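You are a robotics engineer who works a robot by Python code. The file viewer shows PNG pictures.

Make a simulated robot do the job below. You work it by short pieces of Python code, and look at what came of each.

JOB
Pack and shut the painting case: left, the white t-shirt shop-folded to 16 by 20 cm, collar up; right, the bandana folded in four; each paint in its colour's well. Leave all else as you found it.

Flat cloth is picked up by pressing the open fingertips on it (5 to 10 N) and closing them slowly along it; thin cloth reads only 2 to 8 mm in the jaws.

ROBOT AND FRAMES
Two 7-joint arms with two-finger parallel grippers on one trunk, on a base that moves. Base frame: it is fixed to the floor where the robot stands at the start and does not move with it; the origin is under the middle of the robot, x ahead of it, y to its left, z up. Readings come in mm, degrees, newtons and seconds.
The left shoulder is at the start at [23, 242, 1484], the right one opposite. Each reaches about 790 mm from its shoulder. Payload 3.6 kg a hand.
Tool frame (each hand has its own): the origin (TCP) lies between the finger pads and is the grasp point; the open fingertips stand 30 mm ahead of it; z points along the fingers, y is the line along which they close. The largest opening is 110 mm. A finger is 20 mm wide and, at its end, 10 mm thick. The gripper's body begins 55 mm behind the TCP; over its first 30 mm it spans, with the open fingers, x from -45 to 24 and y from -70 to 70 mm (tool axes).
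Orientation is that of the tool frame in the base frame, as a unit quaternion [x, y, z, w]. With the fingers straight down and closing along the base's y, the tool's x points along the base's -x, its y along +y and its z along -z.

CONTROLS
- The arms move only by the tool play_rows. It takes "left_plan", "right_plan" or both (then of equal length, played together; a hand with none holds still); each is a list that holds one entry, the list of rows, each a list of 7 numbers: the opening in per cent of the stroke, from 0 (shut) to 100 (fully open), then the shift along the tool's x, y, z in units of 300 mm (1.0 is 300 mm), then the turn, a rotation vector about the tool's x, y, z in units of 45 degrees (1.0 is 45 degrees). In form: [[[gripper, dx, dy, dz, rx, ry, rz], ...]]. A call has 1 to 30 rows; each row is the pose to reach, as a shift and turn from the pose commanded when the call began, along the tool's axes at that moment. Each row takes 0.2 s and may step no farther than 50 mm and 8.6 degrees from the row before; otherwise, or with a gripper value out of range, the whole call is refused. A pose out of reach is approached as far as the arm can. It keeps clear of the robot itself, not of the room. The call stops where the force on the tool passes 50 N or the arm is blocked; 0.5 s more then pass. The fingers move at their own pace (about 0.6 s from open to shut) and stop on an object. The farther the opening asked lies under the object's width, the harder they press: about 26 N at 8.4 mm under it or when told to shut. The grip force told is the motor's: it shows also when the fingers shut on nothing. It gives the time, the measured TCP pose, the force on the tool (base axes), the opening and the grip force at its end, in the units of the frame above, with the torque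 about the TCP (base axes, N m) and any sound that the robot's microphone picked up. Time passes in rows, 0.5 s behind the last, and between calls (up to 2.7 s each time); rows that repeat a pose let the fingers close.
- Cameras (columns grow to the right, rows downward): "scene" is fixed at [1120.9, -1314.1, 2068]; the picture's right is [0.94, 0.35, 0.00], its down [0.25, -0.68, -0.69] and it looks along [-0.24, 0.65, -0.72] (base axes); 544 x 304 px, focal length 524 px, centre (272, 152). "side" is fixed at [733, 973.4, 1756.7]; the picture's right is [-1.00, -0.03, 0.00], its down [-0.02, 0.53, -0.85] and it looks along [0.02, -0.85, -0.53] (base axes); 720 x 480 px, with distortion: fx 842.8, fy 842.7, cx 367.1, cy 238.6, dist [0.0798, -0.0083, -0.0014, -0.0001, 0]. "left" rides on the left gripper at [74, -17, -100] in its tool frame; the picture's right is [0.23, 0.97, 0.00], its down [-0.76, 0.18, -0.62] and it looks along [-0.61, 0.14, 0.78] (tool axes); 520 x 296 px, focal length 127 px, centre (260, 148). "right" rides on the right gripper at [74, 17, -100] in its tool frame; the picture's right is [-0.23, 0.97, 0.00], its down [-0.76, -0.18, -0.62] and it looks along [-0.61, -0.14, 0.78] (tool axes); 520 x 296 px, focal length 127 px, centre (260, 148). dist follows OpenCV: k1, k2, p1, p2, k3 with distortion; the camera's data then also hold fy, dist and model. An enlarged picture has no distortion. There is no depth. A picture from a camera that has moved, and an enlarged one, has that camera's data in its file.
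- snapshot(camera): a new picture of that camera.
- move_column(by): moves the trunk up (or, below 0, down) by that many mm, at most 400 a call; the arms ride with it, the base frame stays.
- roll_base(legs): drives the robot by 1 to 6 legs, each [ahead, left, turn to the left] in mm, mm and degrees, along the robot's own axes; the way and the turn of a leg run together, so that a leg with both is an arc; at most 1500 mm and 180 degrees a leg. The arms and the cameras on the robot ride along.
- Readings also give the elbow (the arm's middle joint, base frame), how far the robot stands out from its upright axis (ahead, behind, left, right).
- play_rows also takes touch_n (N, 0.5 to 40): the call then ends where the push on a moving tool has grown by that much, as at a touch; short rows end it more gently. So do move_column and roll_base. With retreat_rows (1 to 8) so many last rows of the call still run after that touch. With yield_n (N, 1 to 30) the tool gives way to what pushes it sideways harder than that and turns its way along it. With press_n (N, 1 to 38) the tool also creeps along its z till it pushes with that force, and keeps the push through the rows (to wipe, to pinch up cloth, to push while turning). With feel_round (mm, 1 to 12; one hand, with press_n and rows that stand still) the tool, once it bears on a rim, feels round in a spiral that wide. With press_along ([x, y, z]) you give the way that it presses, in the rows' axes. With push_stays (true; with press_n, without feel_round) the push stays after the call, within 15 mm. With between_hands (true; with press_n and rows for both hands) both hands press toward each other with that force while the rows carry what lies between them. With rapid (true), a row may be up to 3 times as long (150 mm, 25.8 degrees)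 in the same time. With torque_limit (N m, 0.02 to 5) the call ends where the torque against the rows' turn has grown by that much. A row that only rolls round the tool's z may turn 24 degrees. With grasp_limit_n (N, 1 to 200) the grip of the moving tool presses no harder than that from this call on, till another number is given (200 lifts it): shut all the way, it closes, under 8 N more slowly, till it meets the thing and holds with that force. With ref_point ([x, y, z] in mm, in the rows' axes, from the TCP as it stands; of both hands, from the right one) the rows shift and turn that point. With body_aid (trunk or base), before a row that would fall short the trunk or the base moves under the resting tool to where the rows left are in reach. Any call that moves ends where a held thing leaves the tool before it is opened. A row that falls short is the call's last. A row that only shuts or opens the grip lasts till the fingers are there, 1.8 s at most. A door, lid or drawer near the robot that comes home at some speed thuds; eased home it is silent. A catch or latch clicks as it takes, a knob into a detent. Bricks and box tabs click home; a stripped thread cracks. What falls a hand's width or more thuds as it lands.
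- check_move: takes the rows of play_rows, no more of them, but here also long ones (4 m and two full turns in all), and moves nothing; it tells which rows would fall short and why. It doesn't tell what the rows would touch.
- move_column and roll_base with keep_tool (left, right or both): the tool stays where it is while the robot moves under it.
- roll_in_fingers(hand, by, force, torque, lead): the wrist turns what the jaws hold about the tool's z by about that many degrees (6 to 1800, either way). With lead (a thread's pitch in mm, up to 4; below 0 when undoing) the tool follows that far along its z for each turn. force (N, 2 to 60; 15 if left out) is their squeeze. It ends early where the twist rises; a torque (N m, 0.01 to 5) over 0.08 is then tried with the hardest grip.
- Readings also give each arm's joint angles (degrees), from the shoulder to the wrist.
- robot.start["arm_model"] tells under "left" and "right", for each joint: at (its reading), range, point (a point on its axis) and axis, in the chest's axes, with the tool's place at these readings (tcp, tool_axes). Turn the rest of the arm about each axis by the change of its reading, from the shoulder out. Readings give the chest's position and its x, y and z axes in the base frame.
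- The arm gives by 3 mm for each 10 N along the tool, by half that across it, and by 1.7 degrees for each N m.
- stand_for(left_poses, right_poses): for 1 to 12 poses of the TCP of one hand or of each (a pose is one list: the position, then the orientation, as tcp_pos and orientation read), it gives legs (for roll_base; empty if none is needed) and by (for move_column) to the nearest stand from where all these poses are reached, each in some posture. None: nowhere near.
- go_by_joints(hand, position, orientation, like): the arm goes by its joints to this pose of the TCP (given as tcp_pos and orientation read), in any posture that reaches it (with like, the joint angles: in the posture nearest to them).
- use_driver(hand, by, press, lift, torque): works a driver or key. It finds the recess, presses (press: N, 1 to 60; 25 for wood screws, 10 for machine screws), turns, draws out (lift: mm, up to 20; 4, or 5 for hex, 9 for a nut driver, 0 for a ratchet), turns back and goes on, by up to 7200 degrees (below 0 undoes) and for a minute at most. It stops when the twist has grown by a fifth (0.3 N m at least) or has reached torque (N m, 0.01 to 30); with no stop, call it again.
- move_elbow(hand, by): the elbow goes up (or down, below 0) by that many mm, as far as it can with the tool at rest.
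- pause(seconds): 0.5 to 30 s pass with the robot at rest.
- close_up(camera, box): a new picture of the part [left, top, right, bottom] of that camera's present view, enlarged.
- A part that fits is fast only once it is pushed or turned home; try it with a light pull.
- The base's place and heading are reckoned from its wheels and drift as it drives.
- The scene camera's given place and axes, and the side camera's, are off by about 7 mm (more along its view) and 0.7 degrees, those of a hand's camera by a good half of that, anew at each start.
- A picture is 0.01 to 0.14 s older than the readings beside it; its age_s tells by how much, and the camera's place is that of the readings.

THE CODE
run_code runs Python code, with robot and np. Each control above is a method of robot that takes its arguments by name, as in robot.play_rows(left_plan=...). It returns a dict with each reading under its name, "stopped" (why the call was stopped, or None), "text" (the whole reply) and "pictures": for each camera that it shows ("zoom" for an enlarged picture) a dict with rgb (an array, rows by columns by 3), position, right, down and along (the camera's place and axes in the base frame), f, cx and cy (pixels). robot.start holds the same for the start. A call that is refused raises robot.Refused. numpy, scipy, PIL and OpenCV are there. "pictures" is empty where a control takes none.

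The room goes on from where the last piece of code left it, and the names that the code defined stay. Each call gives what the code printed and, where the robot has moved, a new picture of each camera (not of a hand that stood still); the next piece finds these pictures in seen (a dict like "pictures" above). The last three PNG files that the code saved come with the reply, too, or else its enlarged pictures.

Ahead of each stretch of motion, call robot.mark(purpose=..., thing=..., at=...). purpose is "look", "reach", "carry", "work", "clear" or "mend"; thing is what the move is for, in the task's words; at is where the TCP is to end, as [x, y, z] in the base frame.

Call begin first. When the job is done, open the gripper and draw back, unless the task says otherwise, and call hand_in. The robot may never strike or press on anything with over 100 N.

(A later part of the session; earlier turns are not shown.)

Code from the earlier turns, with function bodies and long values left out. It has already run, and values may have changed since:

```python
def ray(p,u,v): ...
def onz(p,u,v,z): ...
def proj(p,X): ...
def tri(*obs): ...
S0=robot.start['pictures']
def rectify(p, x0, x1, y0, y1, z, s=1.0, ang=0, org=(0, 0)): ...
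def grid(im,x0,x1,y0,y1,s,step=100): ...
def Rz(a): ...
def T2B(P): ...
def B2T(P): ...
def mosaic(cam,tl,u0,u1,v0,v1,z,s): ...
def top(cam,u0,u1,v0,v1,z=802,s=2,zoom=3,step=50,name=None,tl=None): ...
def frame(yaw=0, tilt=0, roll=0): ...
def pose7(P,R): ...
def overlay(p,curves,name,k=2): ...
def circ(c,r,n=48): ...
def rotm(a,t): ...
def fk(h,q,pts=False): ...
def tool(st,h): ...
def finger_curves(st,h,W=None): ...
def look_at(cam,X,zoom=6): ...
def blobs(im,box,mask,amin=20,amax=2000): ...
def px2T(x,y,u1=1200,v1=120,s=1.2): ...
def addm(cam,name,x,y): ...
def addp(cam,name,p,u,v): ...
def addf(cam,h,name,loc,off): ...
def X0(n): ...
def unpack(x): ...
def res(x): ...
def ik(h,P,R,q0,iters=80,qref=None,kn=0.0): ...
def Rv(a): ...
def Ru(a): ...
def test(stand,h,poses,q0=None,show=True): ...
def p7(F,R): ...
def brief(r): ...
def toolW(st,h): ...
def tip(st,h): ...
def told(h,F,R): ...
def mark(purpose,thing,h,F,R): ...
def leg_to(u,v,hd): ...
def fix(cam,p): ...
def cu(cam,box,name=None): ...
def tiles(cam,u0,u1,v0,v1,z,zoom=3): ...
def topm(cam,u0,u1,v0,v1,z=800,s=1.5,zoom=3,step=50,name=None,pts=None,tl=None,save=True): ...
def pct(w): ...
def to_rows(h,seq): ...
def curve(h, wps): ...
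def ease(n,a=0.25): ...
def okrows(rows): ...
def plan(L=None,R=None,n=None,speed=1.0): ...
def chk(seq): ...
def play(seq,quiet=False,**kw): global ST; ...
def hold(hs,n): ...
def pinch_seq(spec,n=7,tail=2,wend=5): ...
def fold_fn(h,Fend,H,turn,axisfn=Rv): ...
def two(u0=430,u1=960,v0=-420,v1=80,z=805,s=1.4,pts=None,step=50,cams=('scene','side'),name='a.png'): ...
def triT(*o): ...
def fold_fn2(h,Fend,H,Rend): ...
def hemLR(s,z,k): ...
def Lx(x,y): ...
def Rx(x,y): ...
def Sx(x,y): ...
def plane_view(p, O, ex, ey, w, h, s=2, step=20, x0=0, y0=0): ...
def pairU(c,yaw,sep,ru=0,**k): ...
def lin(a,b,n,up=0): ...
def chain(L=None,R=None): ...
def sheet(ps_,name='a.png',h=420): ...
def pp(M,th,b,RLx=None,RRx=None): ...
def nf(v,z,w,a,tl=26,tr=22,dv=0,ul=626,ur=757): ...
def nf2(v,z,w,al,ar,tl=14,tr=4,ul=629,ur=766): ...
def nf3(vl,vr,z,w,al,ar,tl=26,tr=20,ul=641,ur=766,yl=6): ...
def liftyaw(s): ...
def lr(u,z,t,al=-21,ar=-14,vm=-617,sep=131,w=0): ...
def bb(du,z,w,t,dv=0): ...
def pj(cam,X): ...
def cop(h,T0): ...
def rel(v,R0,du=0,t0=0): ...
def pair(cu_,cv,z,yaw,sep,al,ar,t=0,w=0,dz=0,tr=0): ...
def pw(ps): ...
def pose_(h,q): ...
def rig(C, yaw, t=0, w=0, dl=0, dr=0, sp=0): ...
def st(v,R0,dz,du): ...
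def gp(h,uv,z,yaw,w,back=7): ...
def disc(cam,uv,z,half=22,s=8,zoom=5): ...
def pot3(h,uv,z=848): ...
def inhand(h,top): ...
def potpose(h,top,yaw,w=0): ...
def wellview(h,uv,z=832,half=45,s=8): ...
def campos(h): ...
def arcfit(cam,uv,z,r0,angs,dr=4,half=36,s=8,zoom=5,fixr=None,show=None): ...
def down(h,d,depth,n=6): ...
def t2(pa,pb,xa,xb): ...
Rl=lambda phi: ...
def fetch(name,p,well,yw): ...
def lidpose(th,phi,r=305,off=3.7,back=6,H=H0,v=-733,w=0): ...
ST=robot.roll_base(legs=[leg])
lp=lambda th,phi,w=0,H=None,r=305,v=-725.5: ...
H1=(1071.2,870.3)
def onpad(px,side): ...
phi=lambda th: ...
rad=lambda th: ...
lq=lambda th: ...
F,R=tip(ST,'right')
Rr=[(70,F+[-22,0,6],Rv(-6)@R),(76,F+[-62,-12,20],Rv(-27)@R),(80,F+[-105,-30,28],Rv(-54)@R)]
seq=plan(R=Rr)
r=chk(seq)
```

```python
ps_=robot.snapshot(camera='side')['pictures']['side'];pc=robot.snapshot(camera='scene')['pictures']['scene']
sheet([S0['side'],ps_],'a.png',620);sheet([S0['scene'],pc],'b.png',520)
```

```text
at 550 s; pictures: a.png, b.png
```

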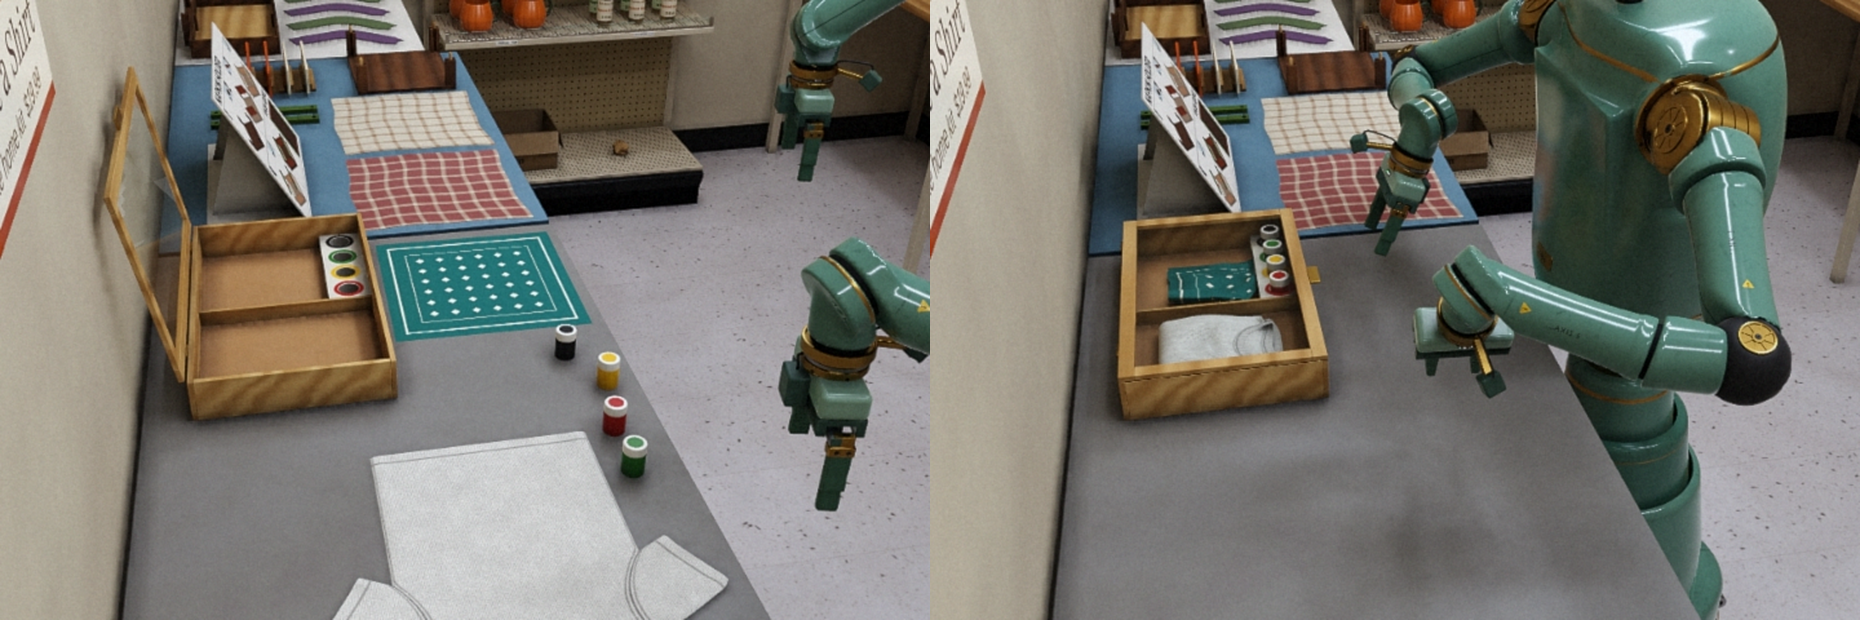

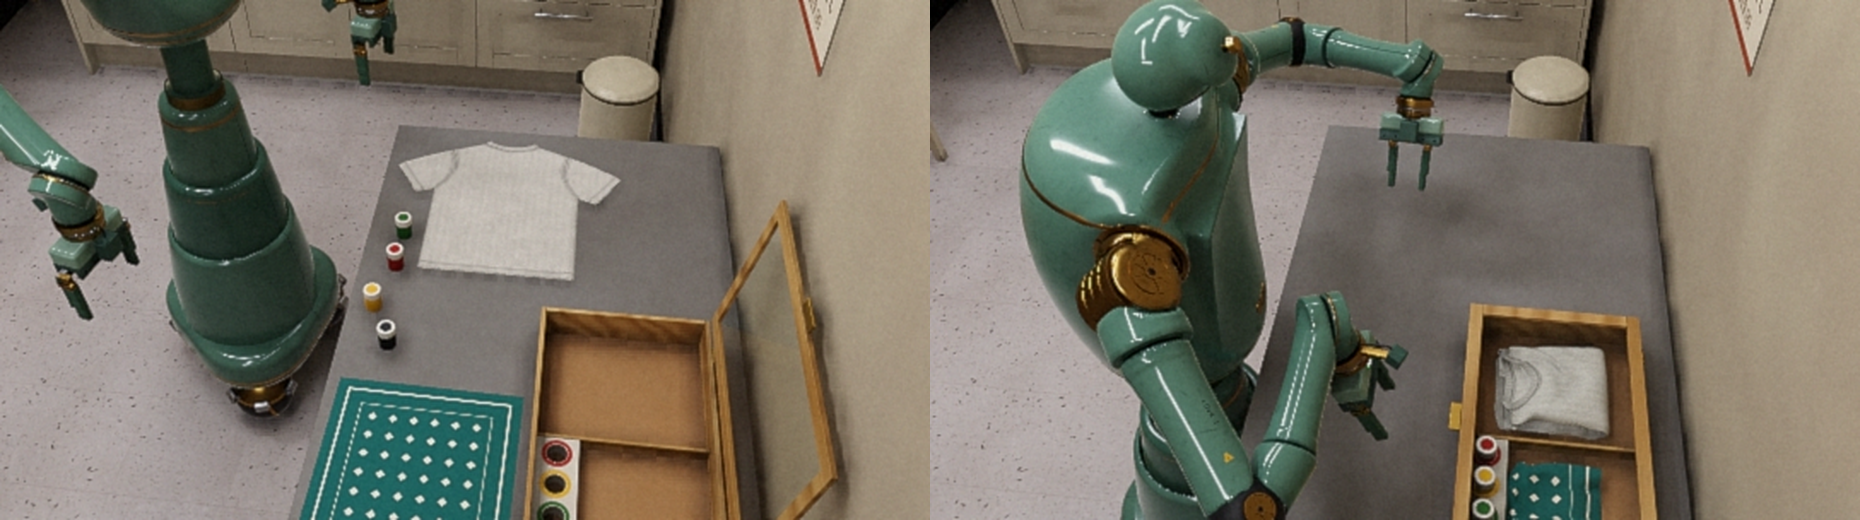

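Request:
hand_in()

```text
Handed in.
```

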